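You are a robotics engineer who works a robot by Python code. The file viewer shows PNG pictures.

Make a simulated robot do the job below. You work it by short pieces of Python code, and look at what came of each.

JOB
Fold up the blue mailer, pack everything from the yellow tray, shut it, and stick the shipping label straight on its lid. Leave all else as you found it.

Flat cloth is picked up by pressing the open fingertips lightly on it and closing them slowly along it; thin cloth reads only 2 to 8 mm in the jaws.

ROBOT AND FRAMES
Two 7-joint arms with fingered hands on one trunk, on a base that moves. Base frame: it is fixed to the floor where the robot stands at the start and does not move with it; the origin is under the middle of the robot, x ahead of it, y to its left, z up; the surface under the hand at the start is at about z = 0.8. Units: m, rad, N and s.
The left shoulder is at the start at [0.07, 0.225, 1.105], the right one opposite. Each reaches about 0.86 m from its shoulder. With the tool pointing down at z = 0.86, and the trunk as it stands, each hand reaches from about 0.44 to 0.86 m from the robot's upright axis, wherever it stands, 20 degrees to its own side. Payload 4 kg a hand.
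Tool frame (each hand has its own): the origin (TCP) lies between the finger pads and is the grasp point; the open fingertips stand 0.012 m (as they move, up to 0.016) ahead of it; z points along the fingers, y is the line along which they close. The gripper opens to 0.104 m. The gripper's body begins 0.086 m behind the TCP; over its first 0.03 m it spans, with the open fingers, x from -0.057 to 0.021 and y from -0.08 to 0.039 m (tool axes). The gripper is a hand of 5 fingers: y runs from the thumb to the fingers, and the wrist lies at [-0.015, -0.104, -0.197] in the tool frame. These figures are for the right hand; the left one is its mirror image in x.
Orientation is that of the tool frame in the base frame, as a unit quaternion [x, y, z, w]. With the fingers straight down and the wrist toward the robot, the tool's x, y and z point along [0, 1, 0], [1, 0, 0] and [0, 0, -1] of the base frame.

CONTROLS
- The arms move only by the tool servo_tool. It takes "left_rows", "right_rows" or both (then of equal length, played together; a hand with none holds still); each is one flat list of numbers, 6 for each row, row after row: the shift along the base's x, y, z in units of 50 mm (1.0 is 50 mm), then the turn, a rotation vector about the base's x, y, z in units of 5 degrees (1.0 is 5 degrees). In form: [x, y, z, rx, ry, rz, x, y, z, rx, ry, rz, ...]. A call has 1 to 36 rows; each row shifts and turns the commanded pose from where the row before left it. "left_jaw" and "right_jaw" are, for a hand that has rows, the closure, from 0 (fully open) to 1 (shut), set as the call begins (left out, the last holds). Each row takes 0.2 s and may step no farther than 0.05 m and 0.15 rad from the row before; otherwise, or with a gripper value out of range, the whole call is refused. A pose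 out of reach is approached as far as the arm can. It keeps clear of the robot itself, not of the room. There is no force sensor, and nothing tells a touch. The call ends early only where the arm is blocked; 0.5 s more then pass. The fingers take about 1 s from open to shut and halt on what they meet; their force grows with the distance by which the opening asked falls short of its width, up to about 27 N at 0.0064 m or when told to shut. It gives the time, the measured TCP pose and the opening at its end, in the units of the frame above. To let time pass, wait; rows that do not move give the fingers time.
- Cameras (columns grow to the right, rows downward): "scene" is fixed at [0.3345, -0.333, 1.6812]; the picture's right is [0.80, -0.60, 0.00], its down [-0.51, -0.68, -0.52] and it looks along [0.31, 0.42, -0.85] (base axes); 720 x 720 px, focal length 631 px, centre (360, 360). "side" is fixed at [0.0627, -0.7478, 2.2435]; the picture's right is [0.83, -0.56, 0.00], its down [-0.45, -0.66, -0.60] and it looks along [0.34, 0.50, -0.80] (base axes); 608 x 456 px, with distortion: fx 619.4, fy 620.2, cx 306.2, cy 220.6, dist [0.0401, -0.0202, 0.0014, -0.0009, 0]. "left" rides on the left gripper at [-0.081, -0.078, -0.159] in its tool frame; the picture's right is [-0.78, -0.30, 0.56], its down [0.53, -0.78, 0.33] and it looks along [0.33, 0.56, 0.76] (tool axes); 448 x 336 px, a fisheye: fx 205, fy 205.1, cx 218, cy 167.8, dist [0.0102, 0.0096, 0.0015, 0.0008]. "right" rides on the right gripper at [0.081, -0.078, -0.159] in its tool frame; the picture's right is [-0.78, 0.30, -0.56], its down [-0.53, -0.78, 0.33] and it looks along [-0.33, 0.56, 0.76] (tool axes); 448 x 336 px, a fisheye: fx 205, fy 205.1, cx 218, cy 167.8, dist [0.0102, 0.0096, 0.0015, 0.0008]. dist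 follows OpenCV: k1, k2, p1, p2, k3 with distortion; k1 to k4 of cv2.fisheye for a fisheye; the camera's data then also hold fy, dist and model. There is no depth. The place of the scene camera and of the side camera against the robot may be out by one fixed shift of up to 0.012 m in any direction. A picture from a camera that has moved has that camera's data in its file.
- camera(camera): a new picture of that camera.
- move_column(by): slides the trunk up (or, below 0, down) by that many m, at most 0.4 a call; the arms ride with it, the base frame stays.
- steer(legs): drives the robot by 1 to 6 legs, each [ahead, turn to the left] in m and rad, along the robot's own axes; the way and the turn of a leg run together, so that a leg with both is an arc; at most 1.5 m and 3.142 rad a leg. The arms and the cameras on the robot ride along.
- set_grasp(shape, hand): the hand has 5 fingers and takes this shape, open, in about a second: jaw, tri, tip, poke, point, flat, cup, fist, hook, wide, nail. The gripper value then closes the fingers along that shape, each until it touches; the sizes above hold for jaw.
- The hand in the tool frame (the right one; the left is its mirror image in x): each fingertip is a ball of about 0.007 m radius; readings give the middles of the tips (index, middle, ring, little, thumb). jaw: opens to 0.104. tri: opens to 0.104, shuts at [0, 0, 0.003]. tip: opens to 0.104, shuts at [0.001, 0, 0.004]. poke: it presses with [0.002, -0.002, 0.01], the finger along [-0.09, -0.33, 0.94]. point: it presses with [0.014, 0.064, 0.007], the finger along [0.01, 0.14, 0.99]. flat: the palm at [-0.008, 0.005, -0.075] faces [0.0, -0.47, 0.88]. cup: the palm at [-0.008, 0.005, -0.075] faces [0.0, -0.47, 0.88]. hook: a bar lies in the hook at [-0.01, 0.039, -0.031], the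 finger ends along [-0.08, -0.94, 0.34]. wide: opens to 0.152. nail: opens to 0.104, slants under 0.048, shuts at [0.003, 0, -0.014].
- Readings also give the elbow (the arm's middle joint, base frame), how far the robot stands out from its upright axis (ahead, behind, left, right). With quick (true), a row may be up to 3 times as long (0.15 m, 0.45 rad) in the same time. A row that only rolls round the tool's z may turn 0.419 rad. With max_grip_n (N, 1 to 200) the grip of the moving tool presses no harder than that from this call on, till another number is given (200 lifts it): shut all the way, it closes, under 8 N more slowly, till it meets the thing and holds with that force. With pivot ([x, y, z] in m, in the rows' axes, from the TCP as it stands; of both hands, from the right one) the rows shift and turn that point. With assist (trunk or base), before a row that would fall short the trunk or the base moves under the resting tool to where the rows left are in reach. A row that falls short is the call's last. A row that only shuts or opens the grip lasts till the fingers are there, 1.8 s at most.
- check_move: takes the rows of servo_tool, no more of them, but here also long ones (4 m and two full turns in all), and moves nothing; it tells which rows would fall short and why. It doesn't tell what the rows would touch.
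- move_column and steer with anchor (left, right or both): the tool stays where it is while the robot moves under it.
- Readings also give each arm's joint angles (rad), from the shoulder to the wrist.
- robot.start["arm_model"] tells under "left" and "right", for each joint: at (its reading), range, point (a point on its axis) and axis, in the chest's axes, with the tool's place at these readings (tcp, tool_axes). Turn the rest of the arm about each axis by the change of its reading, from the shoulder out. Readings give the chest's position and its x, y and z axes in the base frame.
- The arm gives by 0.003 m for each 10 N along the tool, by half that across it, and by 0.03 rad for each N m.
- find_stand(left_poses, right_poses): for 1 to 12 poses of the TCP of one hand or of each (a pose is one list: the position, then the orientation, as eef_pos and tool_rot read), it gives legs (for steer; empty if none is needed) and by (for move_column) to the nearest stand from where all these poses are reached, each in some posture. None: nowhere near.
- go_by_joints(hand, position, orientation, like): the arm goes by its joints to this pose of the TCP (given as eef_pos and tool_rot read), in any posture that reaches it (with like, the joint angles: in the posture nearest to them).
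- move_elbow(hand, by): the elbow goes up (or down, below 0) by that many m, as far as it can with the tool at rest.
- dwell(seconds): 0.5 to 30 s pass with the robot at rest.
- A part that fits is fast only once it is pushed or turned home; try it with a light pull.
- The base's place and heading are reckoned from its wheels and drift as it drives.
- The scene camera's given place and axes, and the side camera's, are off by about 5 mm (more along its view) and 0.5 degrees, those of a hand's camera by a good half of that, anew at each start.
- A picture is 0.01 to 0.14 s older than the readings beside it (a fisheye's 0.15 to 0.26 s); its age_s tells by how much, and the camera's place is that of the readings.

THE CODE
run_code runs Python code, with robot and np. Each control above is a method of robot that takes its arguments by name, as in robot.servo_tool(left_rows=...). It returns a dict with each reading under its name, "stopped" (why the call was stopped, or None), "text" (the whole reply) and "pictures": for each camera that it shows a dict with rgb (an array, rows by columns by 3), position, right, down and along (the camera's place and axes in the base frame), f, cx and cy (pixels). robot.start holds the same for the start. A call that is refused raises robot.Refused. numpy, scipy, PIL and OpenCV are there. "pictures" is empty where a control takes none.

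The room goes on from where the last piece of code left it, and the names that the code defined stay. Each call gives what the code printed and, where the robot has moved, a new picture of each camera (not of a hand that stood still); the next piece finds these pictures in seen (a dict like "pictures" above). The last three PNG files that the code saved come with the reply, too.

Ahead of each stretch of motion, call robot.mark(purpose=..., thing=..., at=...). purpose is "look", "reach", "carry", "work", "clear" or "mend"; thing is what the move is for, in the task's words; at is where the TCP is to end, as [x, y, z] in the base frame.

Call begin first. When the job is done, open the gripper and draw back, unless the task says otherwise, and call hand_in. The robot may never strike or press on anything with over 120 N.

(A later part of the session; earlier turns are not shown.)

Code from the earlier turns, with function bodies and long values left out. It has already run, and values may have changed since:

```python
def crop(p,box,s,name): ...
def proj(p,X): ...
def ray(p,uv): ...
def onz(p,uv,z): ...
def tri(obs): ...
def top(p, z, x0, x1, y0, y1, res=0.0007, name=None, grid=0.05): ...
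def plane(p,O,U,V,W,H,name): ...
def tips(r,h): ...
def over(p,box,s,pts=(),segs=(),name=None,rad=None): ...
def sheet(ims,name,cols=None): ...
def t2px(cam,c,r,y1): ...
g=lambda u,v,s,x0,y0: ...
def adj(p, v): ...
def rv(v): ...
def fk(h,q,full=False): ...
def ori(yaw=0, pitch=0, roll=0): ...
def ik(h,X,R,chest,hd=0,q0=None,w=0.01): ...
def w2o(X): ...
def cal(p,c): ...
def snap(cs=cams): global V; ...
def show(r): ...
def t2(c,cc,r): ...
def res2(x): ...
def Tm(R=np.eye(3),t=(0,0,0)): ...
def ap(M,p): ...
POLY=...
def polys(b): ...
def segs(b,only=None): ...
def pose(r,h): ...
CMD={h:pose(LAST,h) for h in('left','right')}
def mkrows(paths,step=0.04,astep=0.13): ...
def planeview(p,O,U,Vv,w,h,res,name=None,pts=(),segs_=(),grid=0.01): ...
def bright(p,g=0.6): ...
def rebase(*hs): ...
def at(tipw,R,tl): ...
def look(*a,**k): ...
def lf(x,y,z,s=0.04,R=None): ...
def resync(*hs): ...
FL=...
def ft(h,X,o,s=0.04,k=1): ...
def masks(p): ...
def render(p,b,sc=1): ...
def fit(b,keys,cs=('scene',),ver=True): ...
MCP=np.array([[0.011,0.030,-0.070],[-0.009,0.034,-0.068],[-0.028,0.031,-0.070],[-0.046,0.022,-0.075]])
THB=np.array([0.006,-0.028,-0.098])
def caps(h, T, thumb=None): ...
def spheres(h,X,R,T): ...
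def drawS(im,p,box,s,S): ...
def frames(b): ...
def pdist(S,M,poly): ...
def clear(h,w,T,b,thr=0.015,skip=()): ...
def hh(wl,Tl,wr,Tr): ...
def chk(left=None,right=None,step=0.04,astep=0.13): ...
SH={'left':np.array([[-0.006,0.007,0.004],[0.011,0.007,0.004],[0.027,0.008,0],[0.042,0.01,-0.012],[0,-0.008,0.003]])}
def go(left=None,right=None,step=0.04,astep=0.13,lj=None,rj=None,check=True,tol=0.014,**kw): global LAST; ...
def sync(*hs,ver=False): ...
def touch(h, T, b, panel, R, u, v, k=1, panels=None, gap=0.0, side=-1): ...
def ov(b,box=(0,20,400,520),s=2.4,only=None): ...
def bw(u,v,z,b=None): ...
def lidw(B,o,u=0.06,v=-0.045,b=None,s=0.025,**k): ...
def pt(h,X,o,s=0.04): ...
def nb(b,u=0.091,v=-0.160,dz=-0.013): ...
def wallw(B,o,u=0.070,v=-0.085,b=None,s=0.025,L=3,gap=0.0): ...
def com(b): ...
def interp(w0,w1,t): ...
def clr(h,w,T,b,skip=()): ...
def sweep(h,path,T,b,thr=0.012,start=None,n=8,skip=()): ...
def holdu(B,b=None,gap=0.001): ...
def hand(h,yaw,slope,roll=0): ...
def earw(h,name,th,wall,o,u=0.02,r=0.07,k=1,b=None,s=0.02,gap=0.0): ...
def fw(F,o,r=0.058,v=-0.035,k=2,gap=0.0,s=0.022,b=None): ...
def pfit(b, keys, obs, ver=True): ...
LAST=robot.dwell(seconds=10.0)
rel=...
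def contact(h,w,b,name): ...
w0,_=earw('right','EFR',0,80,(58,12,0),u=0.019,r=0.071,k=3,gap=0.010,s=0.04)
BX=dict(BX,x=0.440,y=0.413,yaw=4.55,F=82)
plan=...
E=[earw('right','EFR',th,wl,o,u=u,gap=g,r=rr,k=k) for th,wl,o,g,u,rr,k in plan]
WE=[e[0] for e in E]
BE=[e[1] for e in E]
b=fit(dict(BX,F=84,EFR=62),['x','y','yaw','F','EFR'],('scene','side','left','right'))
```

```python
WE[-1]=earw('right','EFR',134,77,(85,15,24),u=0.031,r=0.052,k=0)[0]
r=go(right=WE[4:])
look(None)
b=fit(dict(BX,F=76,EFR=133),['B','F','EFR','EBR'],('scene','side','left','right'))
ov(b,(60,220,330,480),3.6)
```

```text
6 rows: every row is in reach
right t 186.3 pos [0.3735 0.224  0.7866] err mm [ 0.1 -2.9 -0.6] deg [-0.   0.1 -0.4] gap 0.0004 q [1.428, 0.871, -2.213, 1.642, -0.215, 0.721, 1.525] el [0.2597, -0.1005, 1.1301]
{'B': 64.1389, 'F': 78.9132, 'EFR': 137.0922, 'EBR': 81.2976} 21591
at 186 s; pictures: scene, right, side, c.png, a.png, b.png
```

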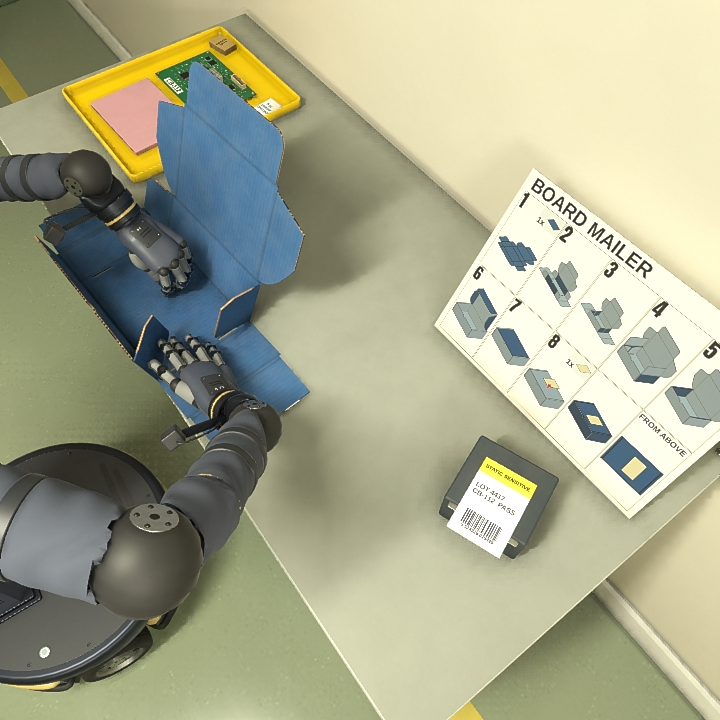

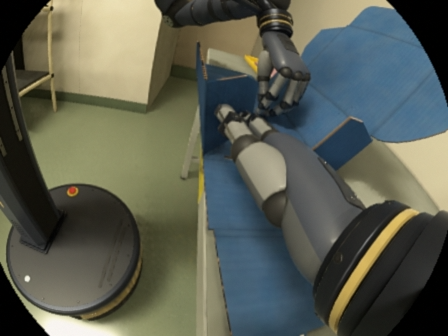

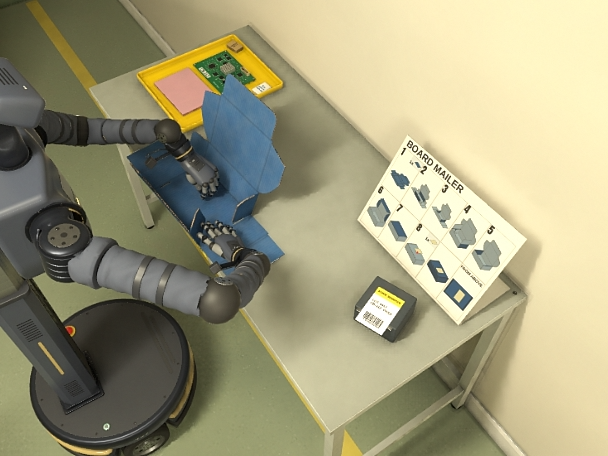

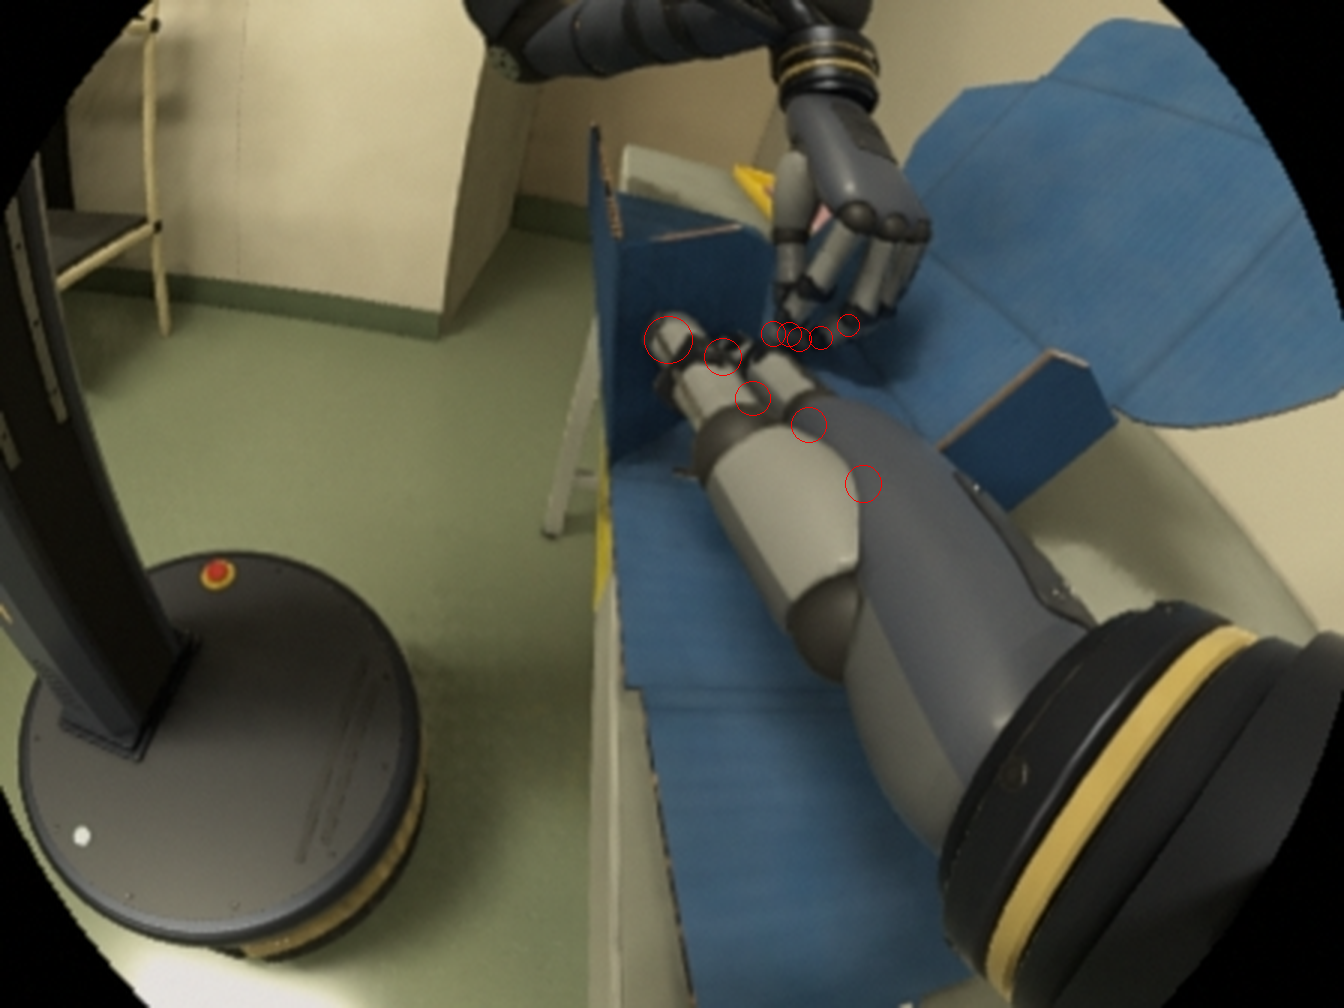

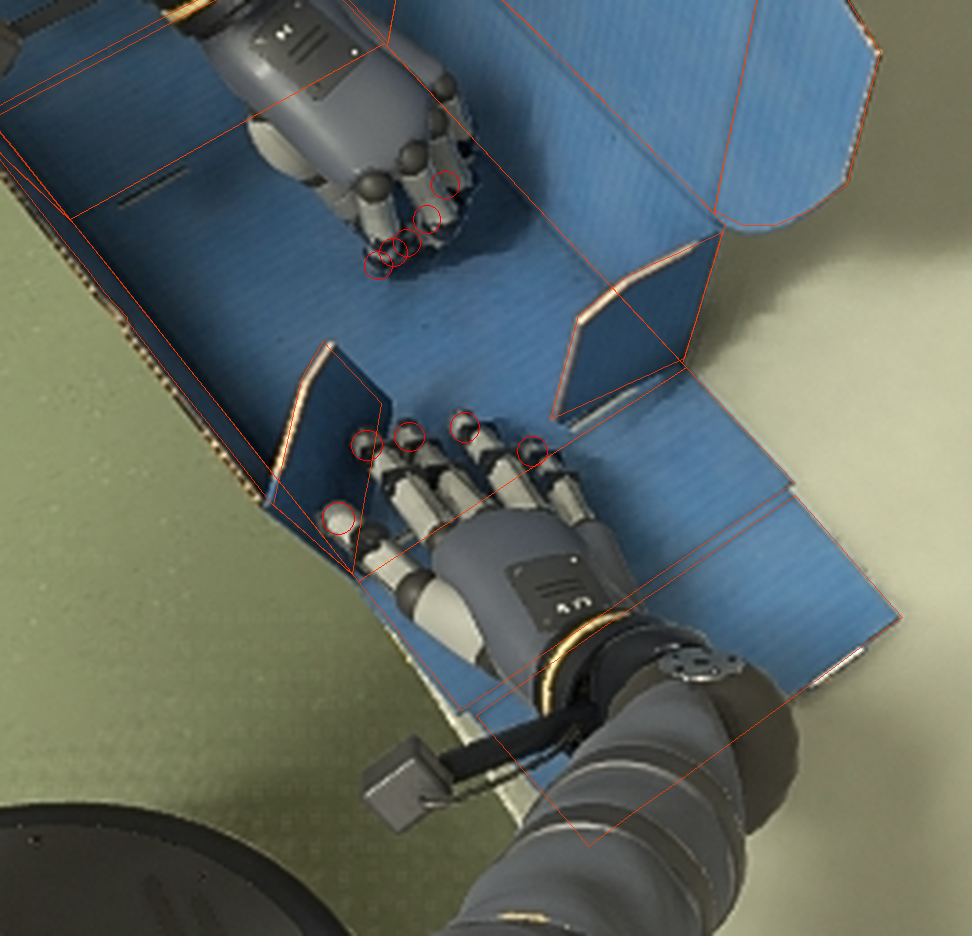

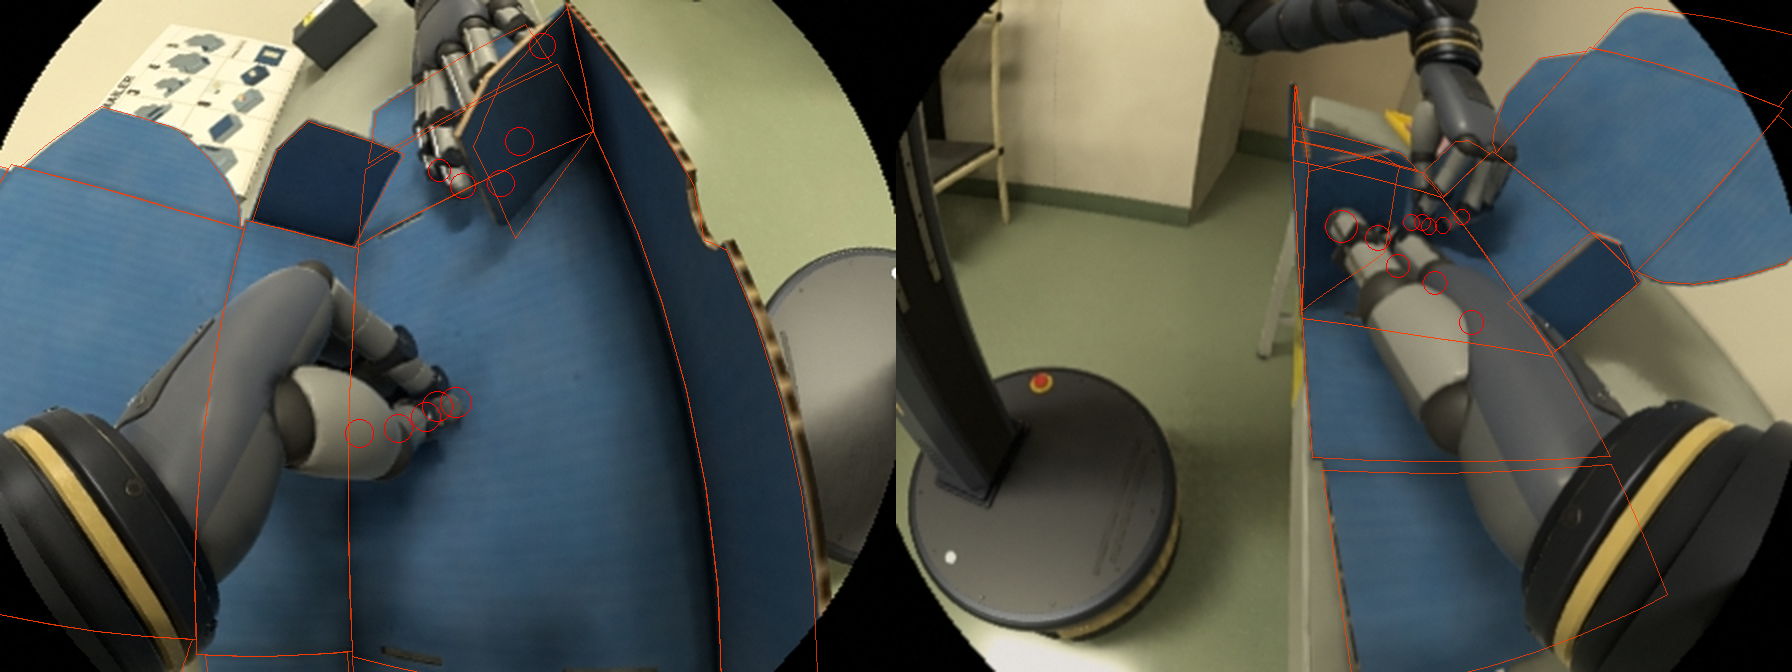

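```python
BX=dict(BX,F=80,EFR=82,EBR=82,B=64,L=6)
rel=[earw('right','EFR',104,80,(82,15,16),u=0.026,r=0.052,k=0,s=0.03)[0],ft('right',bw(-0.025,-0.182,0.836),hand('right',84,14,5),0.04),ft('right',bw(0.085,-0.178,0.842),hand('right',86,14,0),0.045),ft('right',bw(0.158,-0.155,0.843),hand('right',88,14,0),0.045)]
def bwall(B,o=(85,14,0),r=0.052,v=-0.108,gap=0.0,s=0.02,b=None):
    b=dict(b or BX,B=B); return touch('right',FL['right'],b,'B',hand('right',o[0]+b['yaw'],*o[1:]),r,v,k=0,gap=gap)+(s,),b
E=[bwall(64,gap=0.007,s=0.035),bwall(77),bwall(89)]
WP=[e[0] for e in E]
sweep('right',rel+WP,FL['right'],[dict(BX,EFR=133),dict(BX,EFR=104),BX,BX,BX]+[e[1] for e in E],0.012)
for w,bb in E: print(contact('right',w,bb,'B'))
BT=dict(BX,x=0.418,y=0.413,yaw=-1.5,B=87)
WP2=[bwall(87,b=BT,s=0.012)[0]]; print(WP2[0][0]-WP[-1][0])
chk(right=rel+WP+WP2)
print('L',clear('left',pose(LAST,'left'),SH['left'],dict(BX,B=89),0.02)); print(MCP,THB)
```

```text
r 0 [0.394 0.202 0.78 ] floor:f3 11i@0.1 | F:th 9i@0.1 | EFR:f0 -2o@0.1 | EBR:f3 12o@0.2 | SR:f3 10i@0.1
r 1 [0.403 0.142 0.784] EFR:f1 3o@0.1
r 2 [0.522 0.153 0.789] 
r 3 [0.596 0.181 0.79 ] 
r 4 [0.591 0.235 0.782] B:f0 7o@1.0 | EBR:f0 7o@1.0
r 5 [0.572 0.234 0.792] B:f0 -0o@1.0 | EBR:f0 -0o@1.0
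r 6 [0.56  0.233 0.796] B:f0 -0o@0.8 | EBR:f0 -0o@0.8
('f0', array([ 0.062, -0.138, -0.014]))
('f0', array([ 0.06 , -0.13 , -0.008]))
('f0', array([ 0.061, -0.13 , -0.008]))
[-0.0399 -0.0117 -0.0004]
18 rows: every row is in reach
L floor:th -1i | B:palm 14i | L:palm 13i | table:th 2
[[ 0.011  0.03  -0.07 ]
 [-0.009  0.034 -0.068]
 [-0.028  0.031 -0.07 ]
 [-0.046  0.022 -0.075]] [ 0.006 -0.028 -0.098]
at 186 s; pictures: scene, side
```

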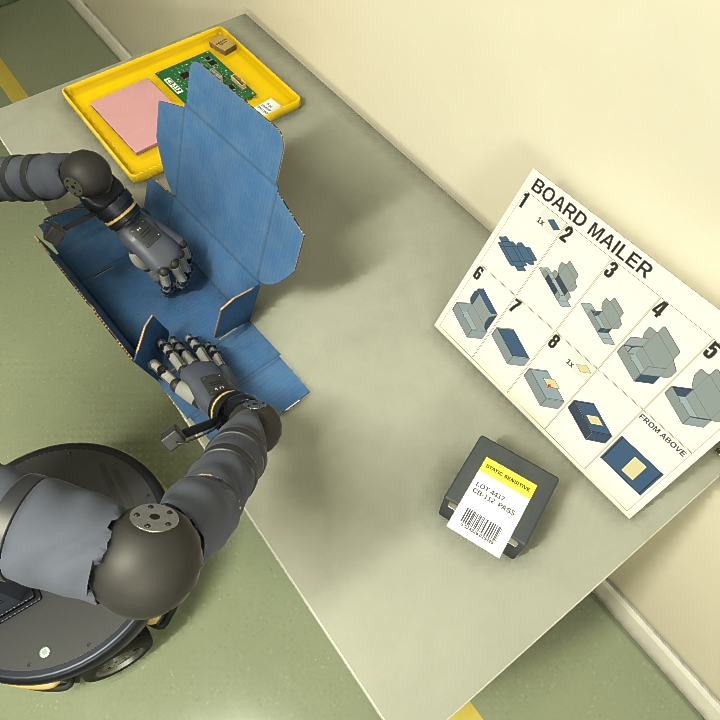

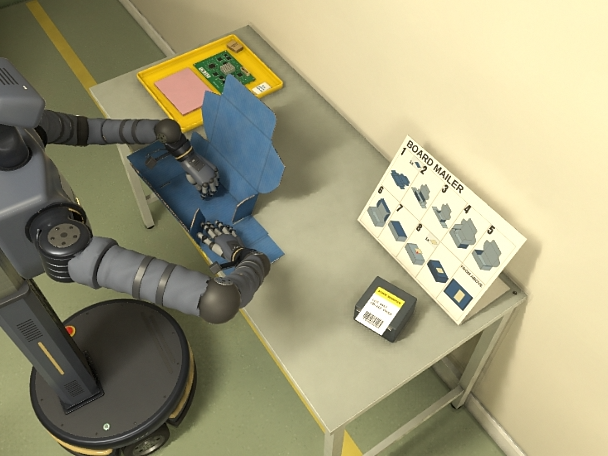

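```python
LAST=robot.dwell(seconds=4.0)
robot.mark(purpose="work",thing="back wall of the blue mailer",at=[float(x) for x in WP[-1][0]])
r=go(right=rel+WP)
XL=CMD['left'][0]; XR,RR=CMD['right']
hov=bw(0.004,0.034,0.826,BT)
robot.mark(purpose="carry",thing="blue mailer (right flap over the table edge)",at=[float(x) for x in XR+[-0.036,-0.003,0]])
r=go(left=[(XL+[0,0.002,0.02],None,0.02),(hov,ori(-72,0),0.02)],right=[(XR,RR),(XR+[-0.036,-0.003,0],RR,0.011)])
look(None)
b=fit(BT,['x','y','yaw','B','L','F','EFR','EBR'],('scene','side','left','right'))
ov(b,(0,150,360,480),2.8)
```

```text
14 rows: every row is in reach
right t 193.7 pos [0.5619 0.2333 0.7946] err mm [ 1.9  0.6 -1.6] deg [-0.  -0.1 -0.4] gap 0.0002 q [1.358, 0.56, -2.009, 1.012, -0.183, 0.96, 1.232] el [0.3236, -0.0211, 1.1042]
6 rows: every row is in reach
left t 195.4 pos [0.4248 0.4457 0.8287] err mm [ 1.9 -1.2  2.7] deg [-0.1 -0.   0.2] gap 0.0001 q [0.476, 0.648, -0.716, 2.042, 1.031, -1.274, -0.307] el [0.2207, 0.7832, 0.9368]
right t 195.4 pos [0.5261 0.2288 0.794 ] err mm [ 2.1 -0.9 -2.2] deg [ 0.1 -0.1 -0.4] gap 0.0961 q [1.379, 0.67, -2.026, 1.222, -0.211, 0.855, 1.234] el [0.3078, -0.0522, 1.1145]
{'x': 0.4175, 'y': 0.4177, 'yaw': -1.3537, 'B': 85.8714, 'L': 5.4638, 'F': 77.0225, 'EFR': 83.4104, 'EBR': 84.0852} 13938
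at 195 s; pictures: scene, right, left, side, c.png, a.png, b.png
```

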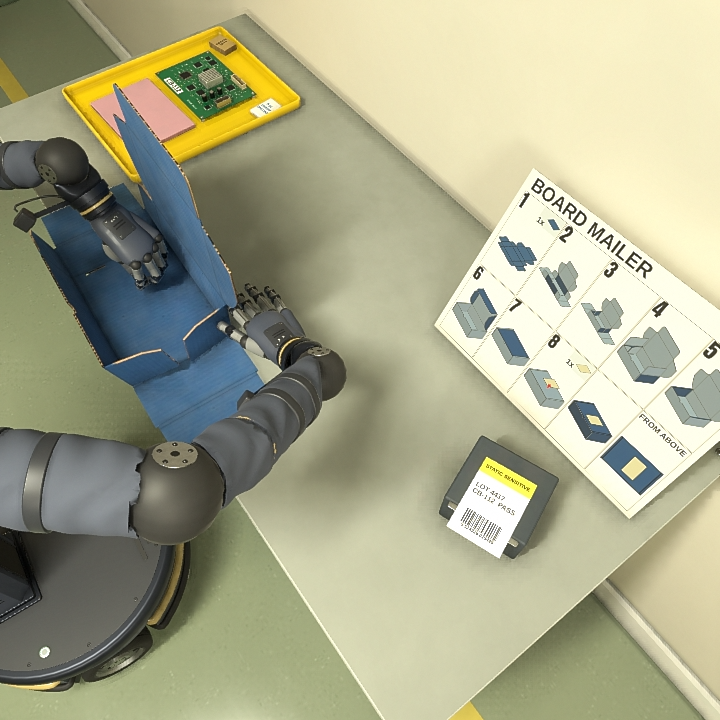

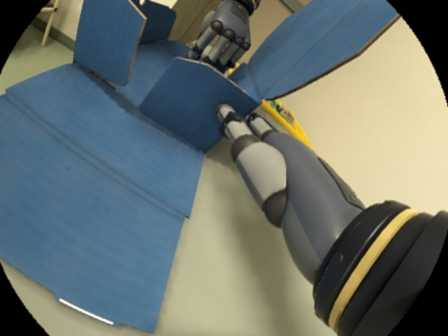

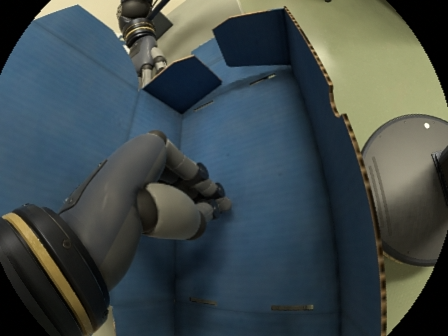

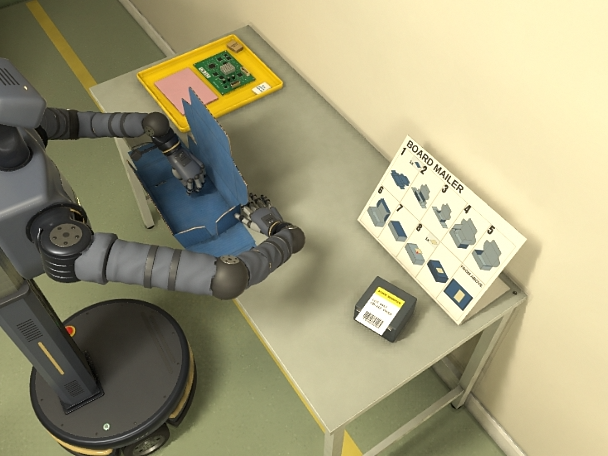

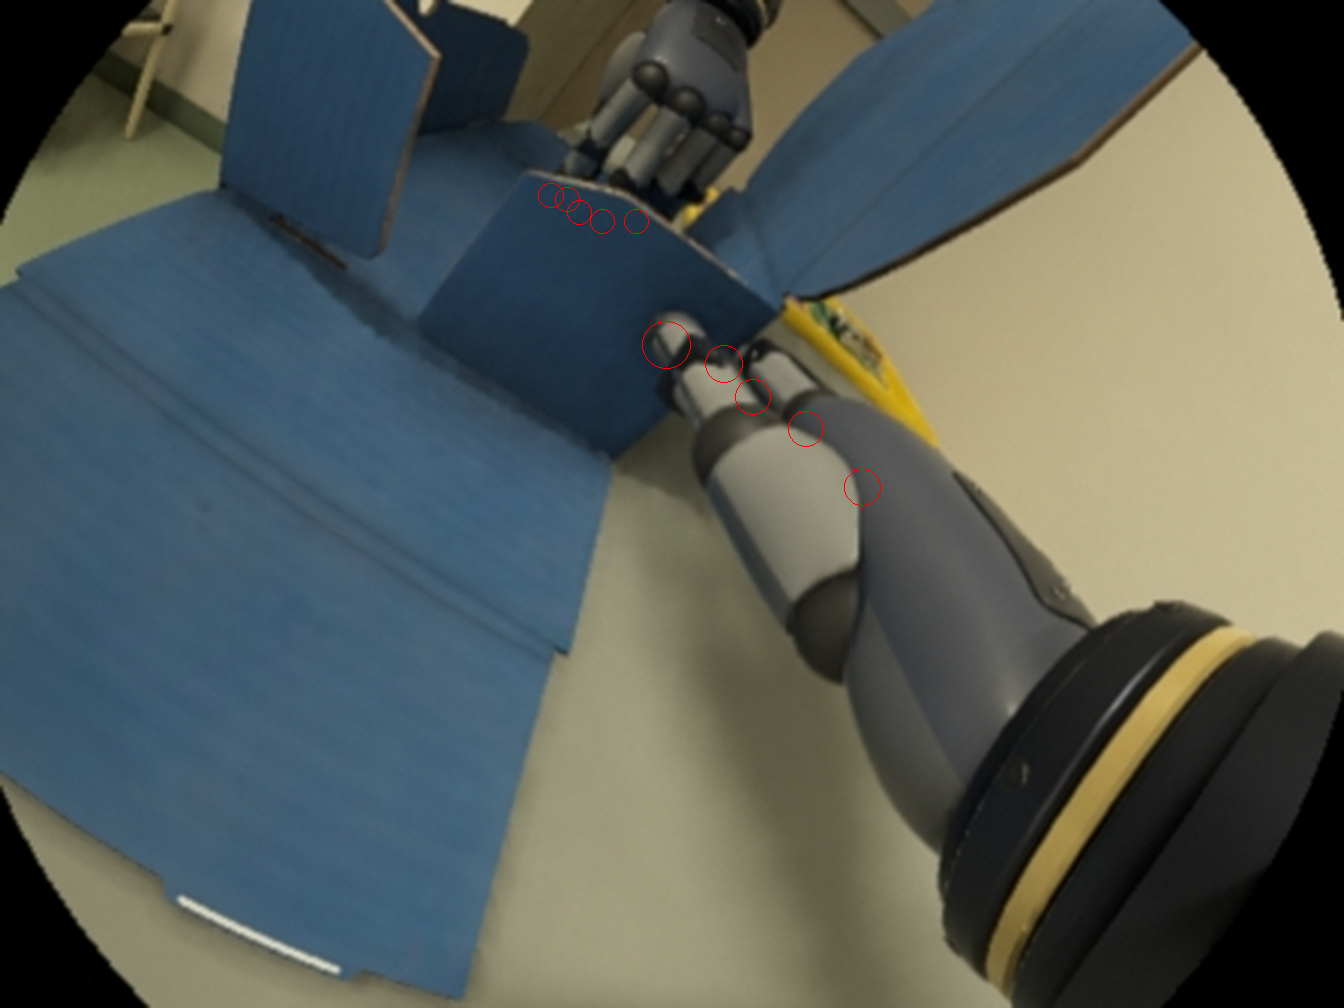

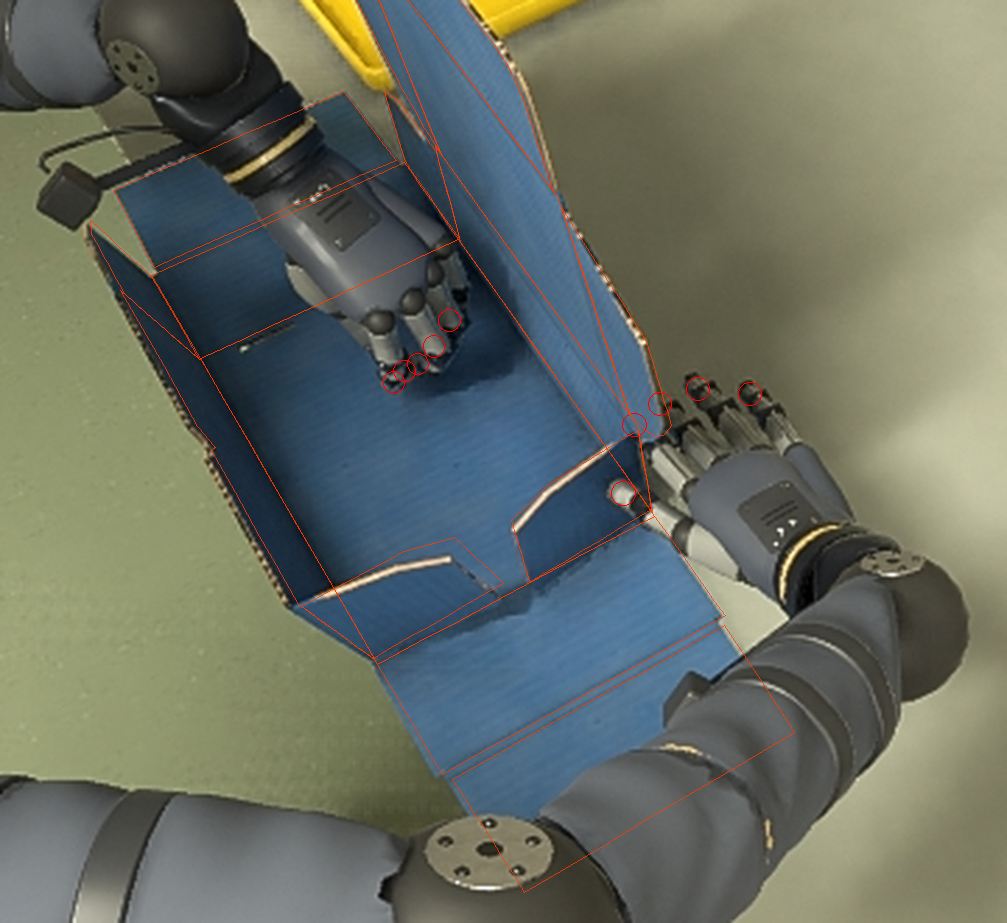

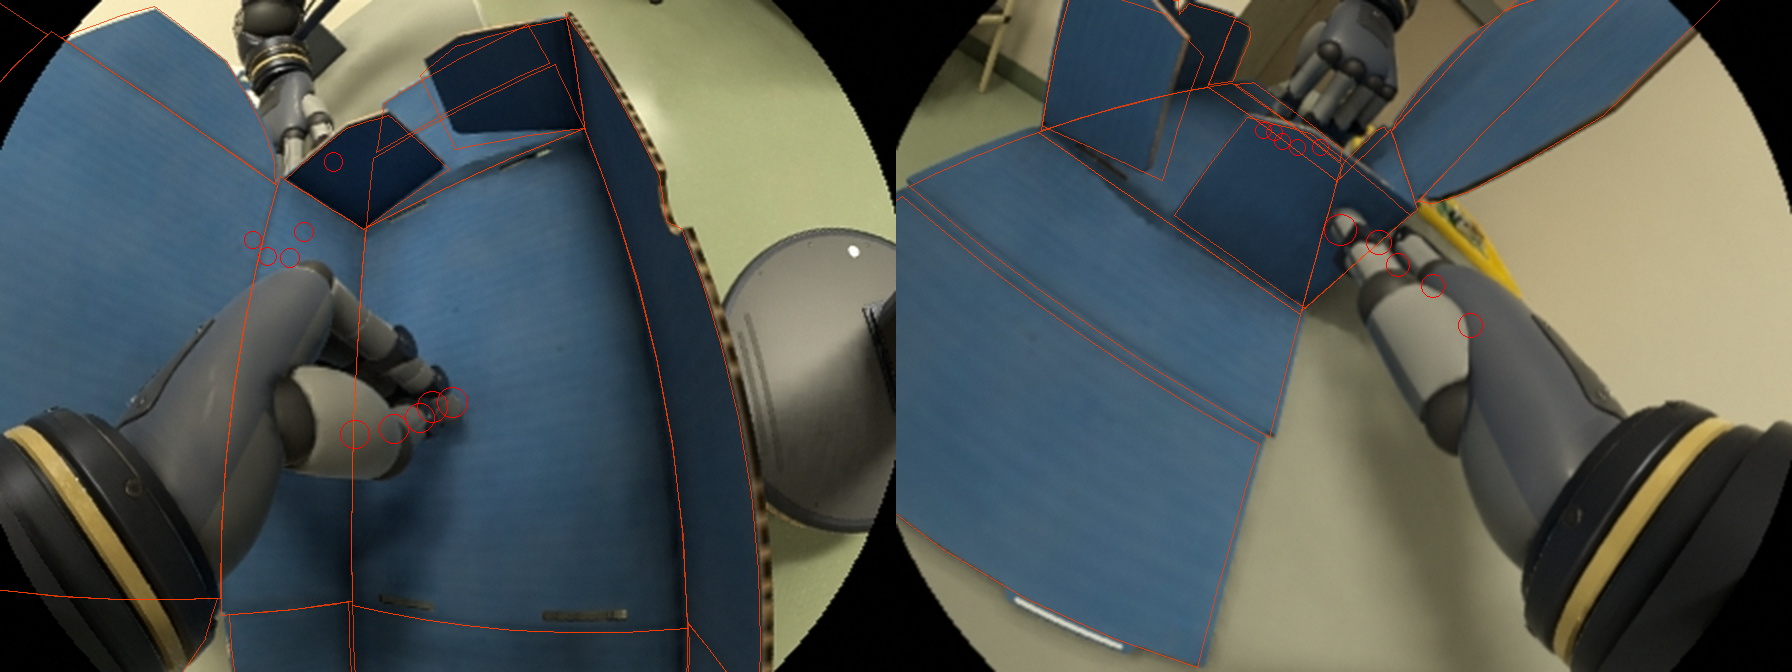

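```python
BX=dict(b,F=77,EFR=77,EBR=84,B=82,L=5)
def sw(h,S,o,u,r=0.066,k=1,gap=0.0,s=0.022,b=None,I=0):
    nm='SR' if h=='right' else 'SL'; b=dict(b or BX); b[nm]=S; b['I'+nm[1]]=I; sg=-1 if h=='right' else 1
    return touch(h,FL[h],b,nm,hand(h,o[0]+b['yaw'],*o[1:]),u,sg*r,k=k,gap=gap,panels=[nm,'I'+nm[1]])+(s,),b
XR,RR=CMD['right']
app=[(XR+[0.018,-0.02,0],RR,0.025),ft('right',bw(0.115,-0.20,0.842),hand('right',80,12,0),0.045),ft('right',bw(-0.03,-0.225,0.836),hand('right',64,5,0),0.048),ft('right',bw(-0.128,-0.225,0.822),hand('right',52,-3,0),0.045),ft('right',bw(-0.126,-0.222,0.778),hand('right',48,-6,0),0.045)]
plan=[(0,(46,-6,0),-0.079,0.008),(18,(48,-6,0),-0.079,0),(36,(54,-3,0),-0.076,0),(54,(66,2,0),-0.058,0),(72,(78,7,0),-0.03,0),(89,(86,10,0),-0.01,0)]
E=[sw('right',S,o,u,gap=g) for S,o,u,g in plan]; WS=[e[0] for e in E]; BS=[e[1] for e in E]; WS[0]=WS[0][:2]+(0.03,)
sweep('right',app+WS,FL['right'],[dict(BX,B=86)]+[BX]*5+BS,0.012)
for w,bb in E: print(contact('right',w,bb,'SR'),np.round(w[0]+w[1]@FL['right'][2],3))
if chk(right=app+WS):
    HP=bw(0.004,0.034,0.8035)
    robot.mark(purpose="reach",thing="right side wall of the blue mailer",at=[float(x) for x in WS[0][0]])
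    r=go(left=[(HP,None,0.008)],right=app+WS[:1],tol=0.018)
    look(None)
    b=fit(BX,['x','y','yaw','B','L'],('scene','side','left'))
    ov(b,(0,150,360,480),2.8)
```

```text
r 0 [0.542 0.21  0.796] B:f0 -2o@0.1 | EBR:f0 -2i@0.1
r 1 [0.502 0.13  0.785] B:f0 8o@0.1 | EBR:f0 8o@0.1
r 2 [0.337 0.125 0.769] 
r 3 [0.232 0.147 0.744] 
r 4 [0.234 0.156 0.697] 
r 5 [0.279 0.18  0.702] SR:f1 8o@1.0 | IR:f2 9o@1.0 | table:f2 10@1.0
r 6 [0.28  0.179 0.733] SR:f1 -1o@1.0 | IR:f2 7o@1.0 | table:f2 10@0.5
r 7 [0.286 0.177 0.756] SR:f1 -1o@0.6 | IR:f1 8o@0.1
r 8 [0.313 0.173 0.778] SR:f0 -2o@0.5 | IR:f1 10o@0.1
r 9 [0.354 0.177 0.797] EFR:f1 6o@1.0 | SR:f1 -1o@0.8
r 10 [0.385 0.189 0.807] EFR:f1 -7i@0.6 | EBR:f2 4o@1.0 | SR:f1 -1o@0.5
('f1', array([-0.091, -0.078, -0.016])) [0.343 0.198 0.782]
('f1', array([-0.079, -0.066, -0.008])) [0.344 0.199 0.813]
('f1', array([-0.076, -0.066, -0.008])) [0.349 0.207 0.833]
('f0', array([-0.083, -0.067, -0.008])) [0.372 0.222 0.849]
('f1', array([-0.03 , -0.066, -0.008])) [0.403 0.243 0.862]
('f1', array([-0.01 , -0.066, -0.008])) [0.425 0.264 0.868]
27 rows: every row is in reach
17 rows: every row is in reach
left t 199.3 pos [0.4262 0.4478 0.8128] err mm [ 3.9 -3.8  9.3] deg [-0.7 -0.5  0.1] gap 0.0001 q [0.442, 0.656, -0.719, 2.011, 1.03, -1.215, -0.356] el [0.208, 0.7857, 0.9403]
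right t 199.3 pos [0.2786 0.1773 0.6989] err mm [-0.3 -2.6 -3. ] deg [ 0.4 -0.2  0. ] gap 0.0 q [0.363, 1.161, -1.726, 1.801, 1.079, 0.822, -0.414] el [0.0889, -0.1445, 1.0342]
{'x': 0.4175, 'y': 0.4207, 'yaw': -1.7917, 'B': 74.2734, 'L': 6.9079} 11027
at 199 s; pictures: scene, right, left, side, c.png, a.png, b.png
```

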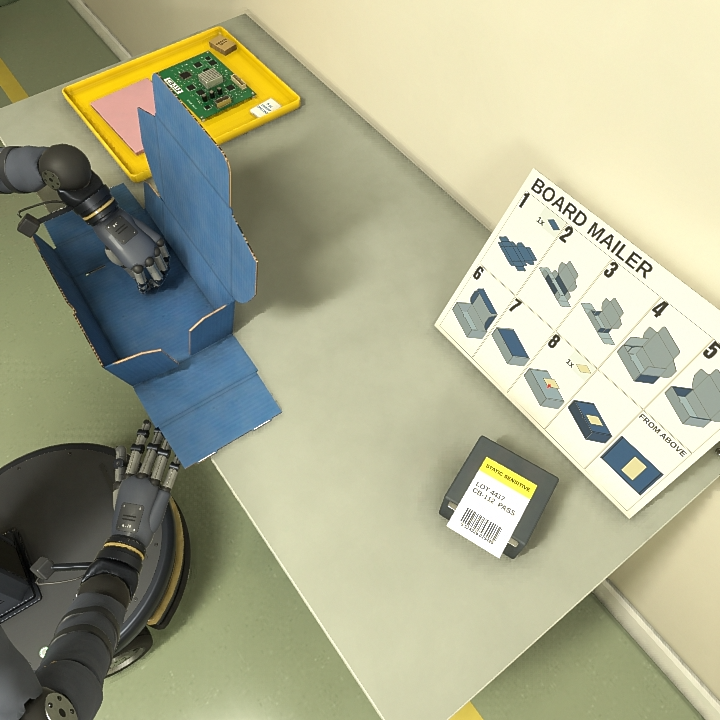

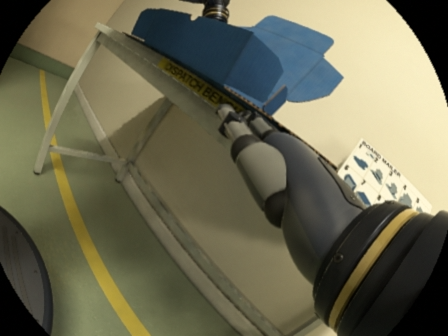

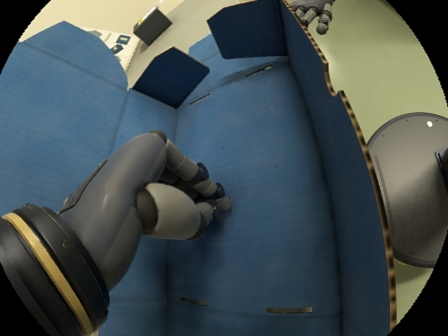

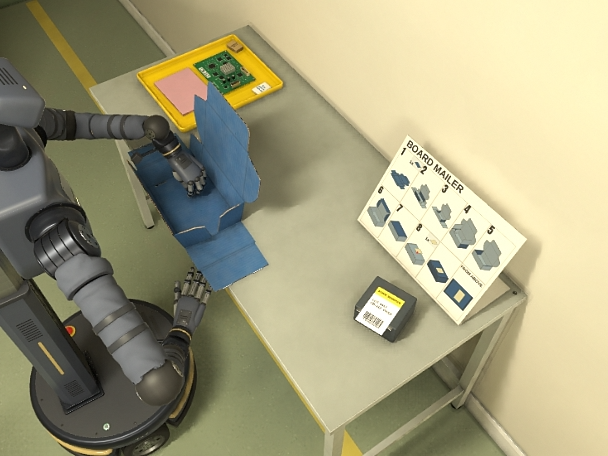

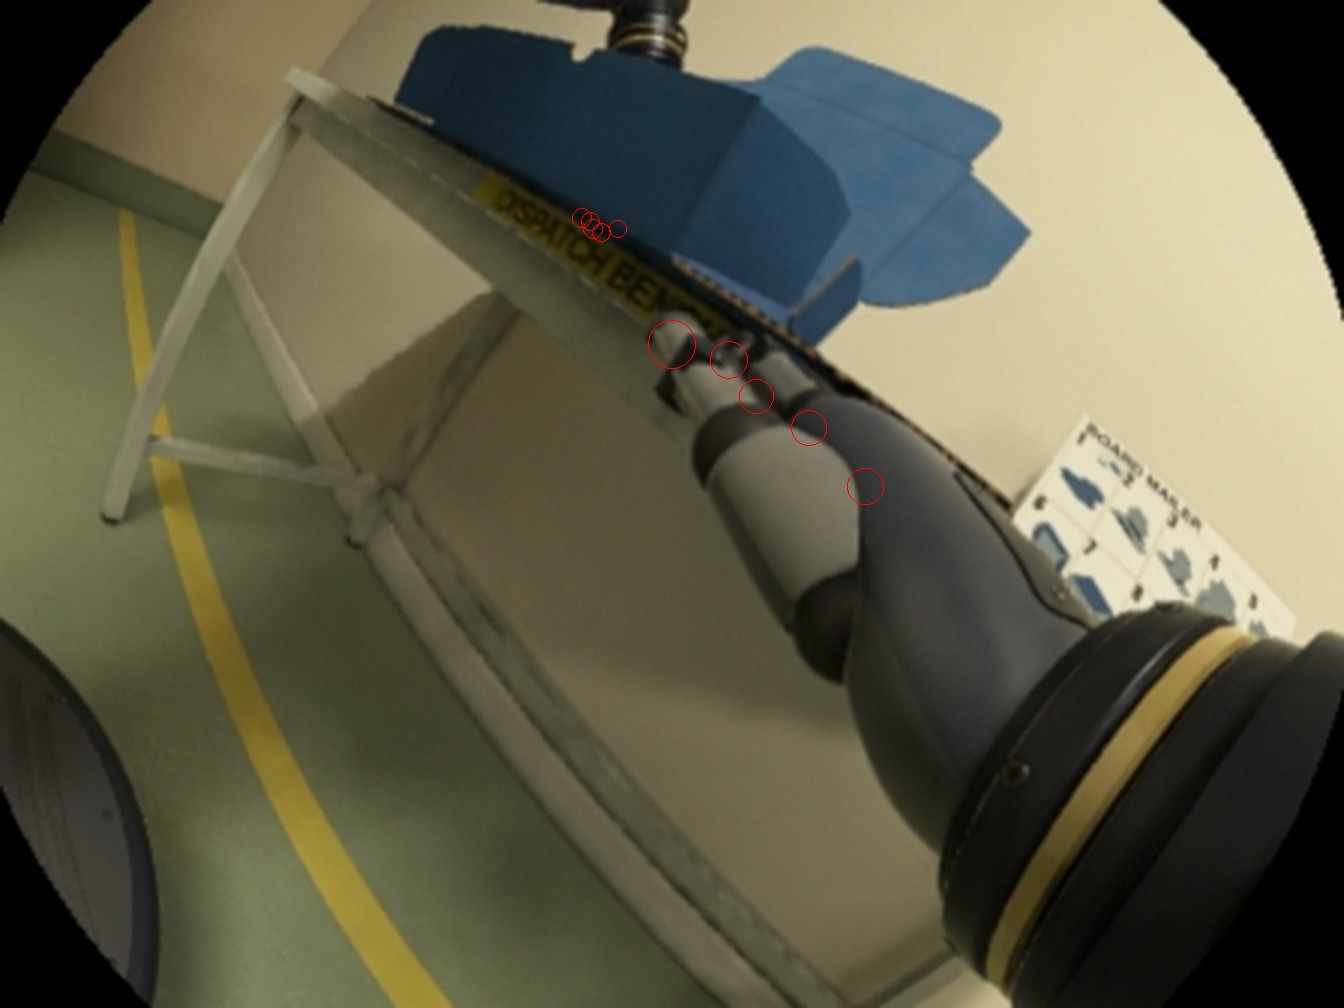

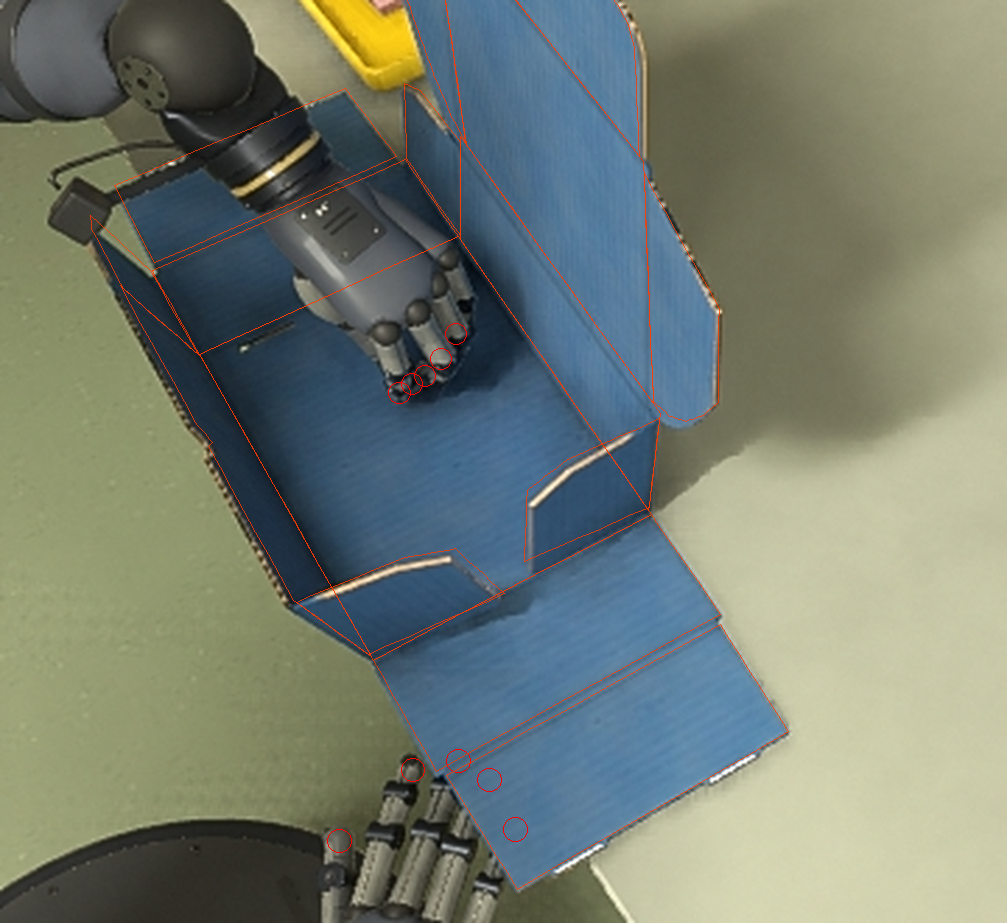

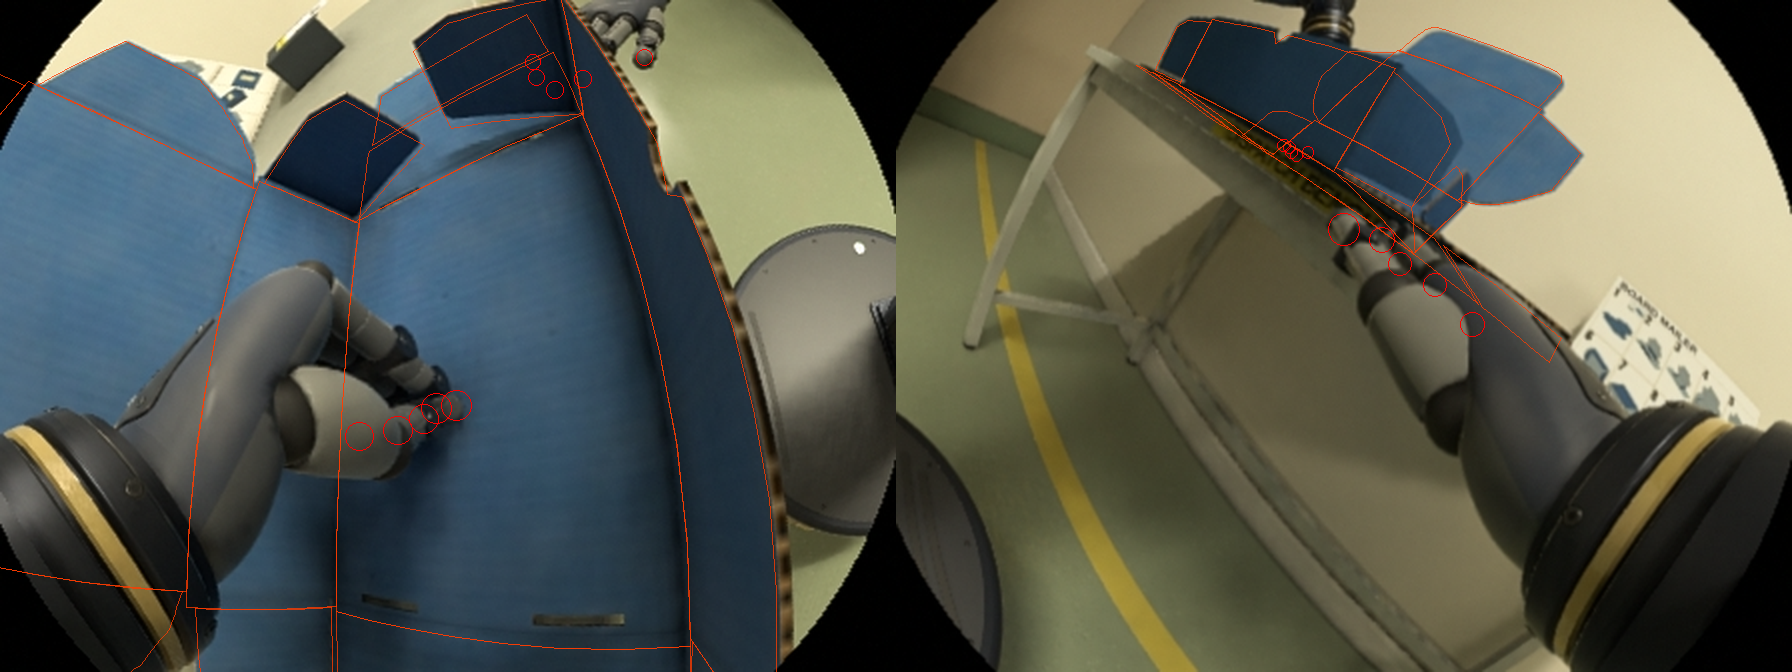

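```python
BX=dict(BX,x=0.4175,y=0.4185,yaw=-1.5,B=75.5,L=5.5,EFR=75,EBR=82)
plan=[(0,(47,-6,-3),-0.079,0.0),(18,(54,-6,-9),-0.079,0),(36,(74,-3,-15),-0.077,0),(53,(83,2,-12),-0.05,0),(72,(86,7,-5),-0.026,0),(89,(88,10,0),-0.01,0)]
E=[sw('right',S,o,u,gap=g,r=0.064,s=0.018) for S,o,u,g in plan]; WS=[e[0] for e in E]; BS=[e[1] for e in E]
sweep('right',WS,FL['right'],[BX]+BS,0.012,skip=('EFR','EBR'))
for w,bb in E:
    M=np.linalg.inv(frames(bb)['SR']); print(np.round([ap(M,w[0]+w[1]@t) for t in FL['right'][:4]],3).tolist())
robot.mark(purpose="work",thing="right side wall of the blue mailer",at=[float(x) for x in WS[-1][0]])
r=go(right=WS)
look(None)
b=fit(dict(BX,SR=85,IR=2,EFR=90,EBR=90),['x','y','yaw','B','F','SR','IR'],('scene','side','left','right'))
ov(b,(0,150,360,480),2.8)
```

```text
r 0 [0.282 0.179 0.709] SR:f1 -0o@1.0 | IR:f2 -0o@1.0 | table:f2 10@0.1
r 1 [0.294 0.169 0.731] SR:f1 -1o@1.0 | IR:f2 0o@0.1 | table:f2 9@0.4
r 2 [0.323 0.159 0.754] SR:f1 -2o@0.5 | IR:f2 5o@0.1
r 3 [0.356 0.163 0.776] SR:f1 -1o@0.6 | IR:f2 9o@0.1
r 4 [0.375 0.175 0.795] SR:f1 -1o@0.6
r 5 [0.388 0.19  0.805] SR:f1 -1o@0.6
[[-0.102, -0.056, -0.012], [-0.079, -0.064, -0.01], [-0.069, -0.085, -0.01], [-0.07, -0.12, -0.012]]
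[[-0.103, -0.058, -0.01], [-0.079, -0.064, -0.008], [-0.066, -0.083, -0.012], [-0.064, -0.116, -0.023]]
[[-0.101, -0.064, -0.015], [-0.077, -0.064, -0.008], [-0.059, -0.078, -0.012], [-0.045, -0.106, -0.028]]
[[-0.073, -0.066, -0.016], [-0.05, -0.064, -0.008], [-0.03, -0.074, -0.013], [-0.011, -0.095, -0.034]]
[[-0.049, -0.067, -0.016], [-0.026, -0.064, -0.008], [-0.005, -0.069, -0.016], [0.016, -0.082, -0.041]]
[[-0.033, -0.067, -0.017], [-0.01, -0.064, -0.008], [0.011, -0.065, -0.017], [0.033, -0.07, -0.044]]
13 rows: every row is in reach
right t 202.3 pos [0.3886 0.1882 0.8042] err mm [ 0.8 -1.4 -1. ] deg [ 0.3 -0.4  0.1] gap 0.0 q [1.431, 1.065, -2.176, 1.752, -0.155, 0.66, 1.035] el [0.2091, -0.1362, 1.1425]
{'x': 0.4172, 'y': 0.4194, 'yaw': -1.6242, 'B': 72.7507, 'F': 76.1455, 'SR': 89.1919, 'IR': 5.4486} 12497
at 202 s; pictures: scene, right, side, c.png, a.png, b.png
```

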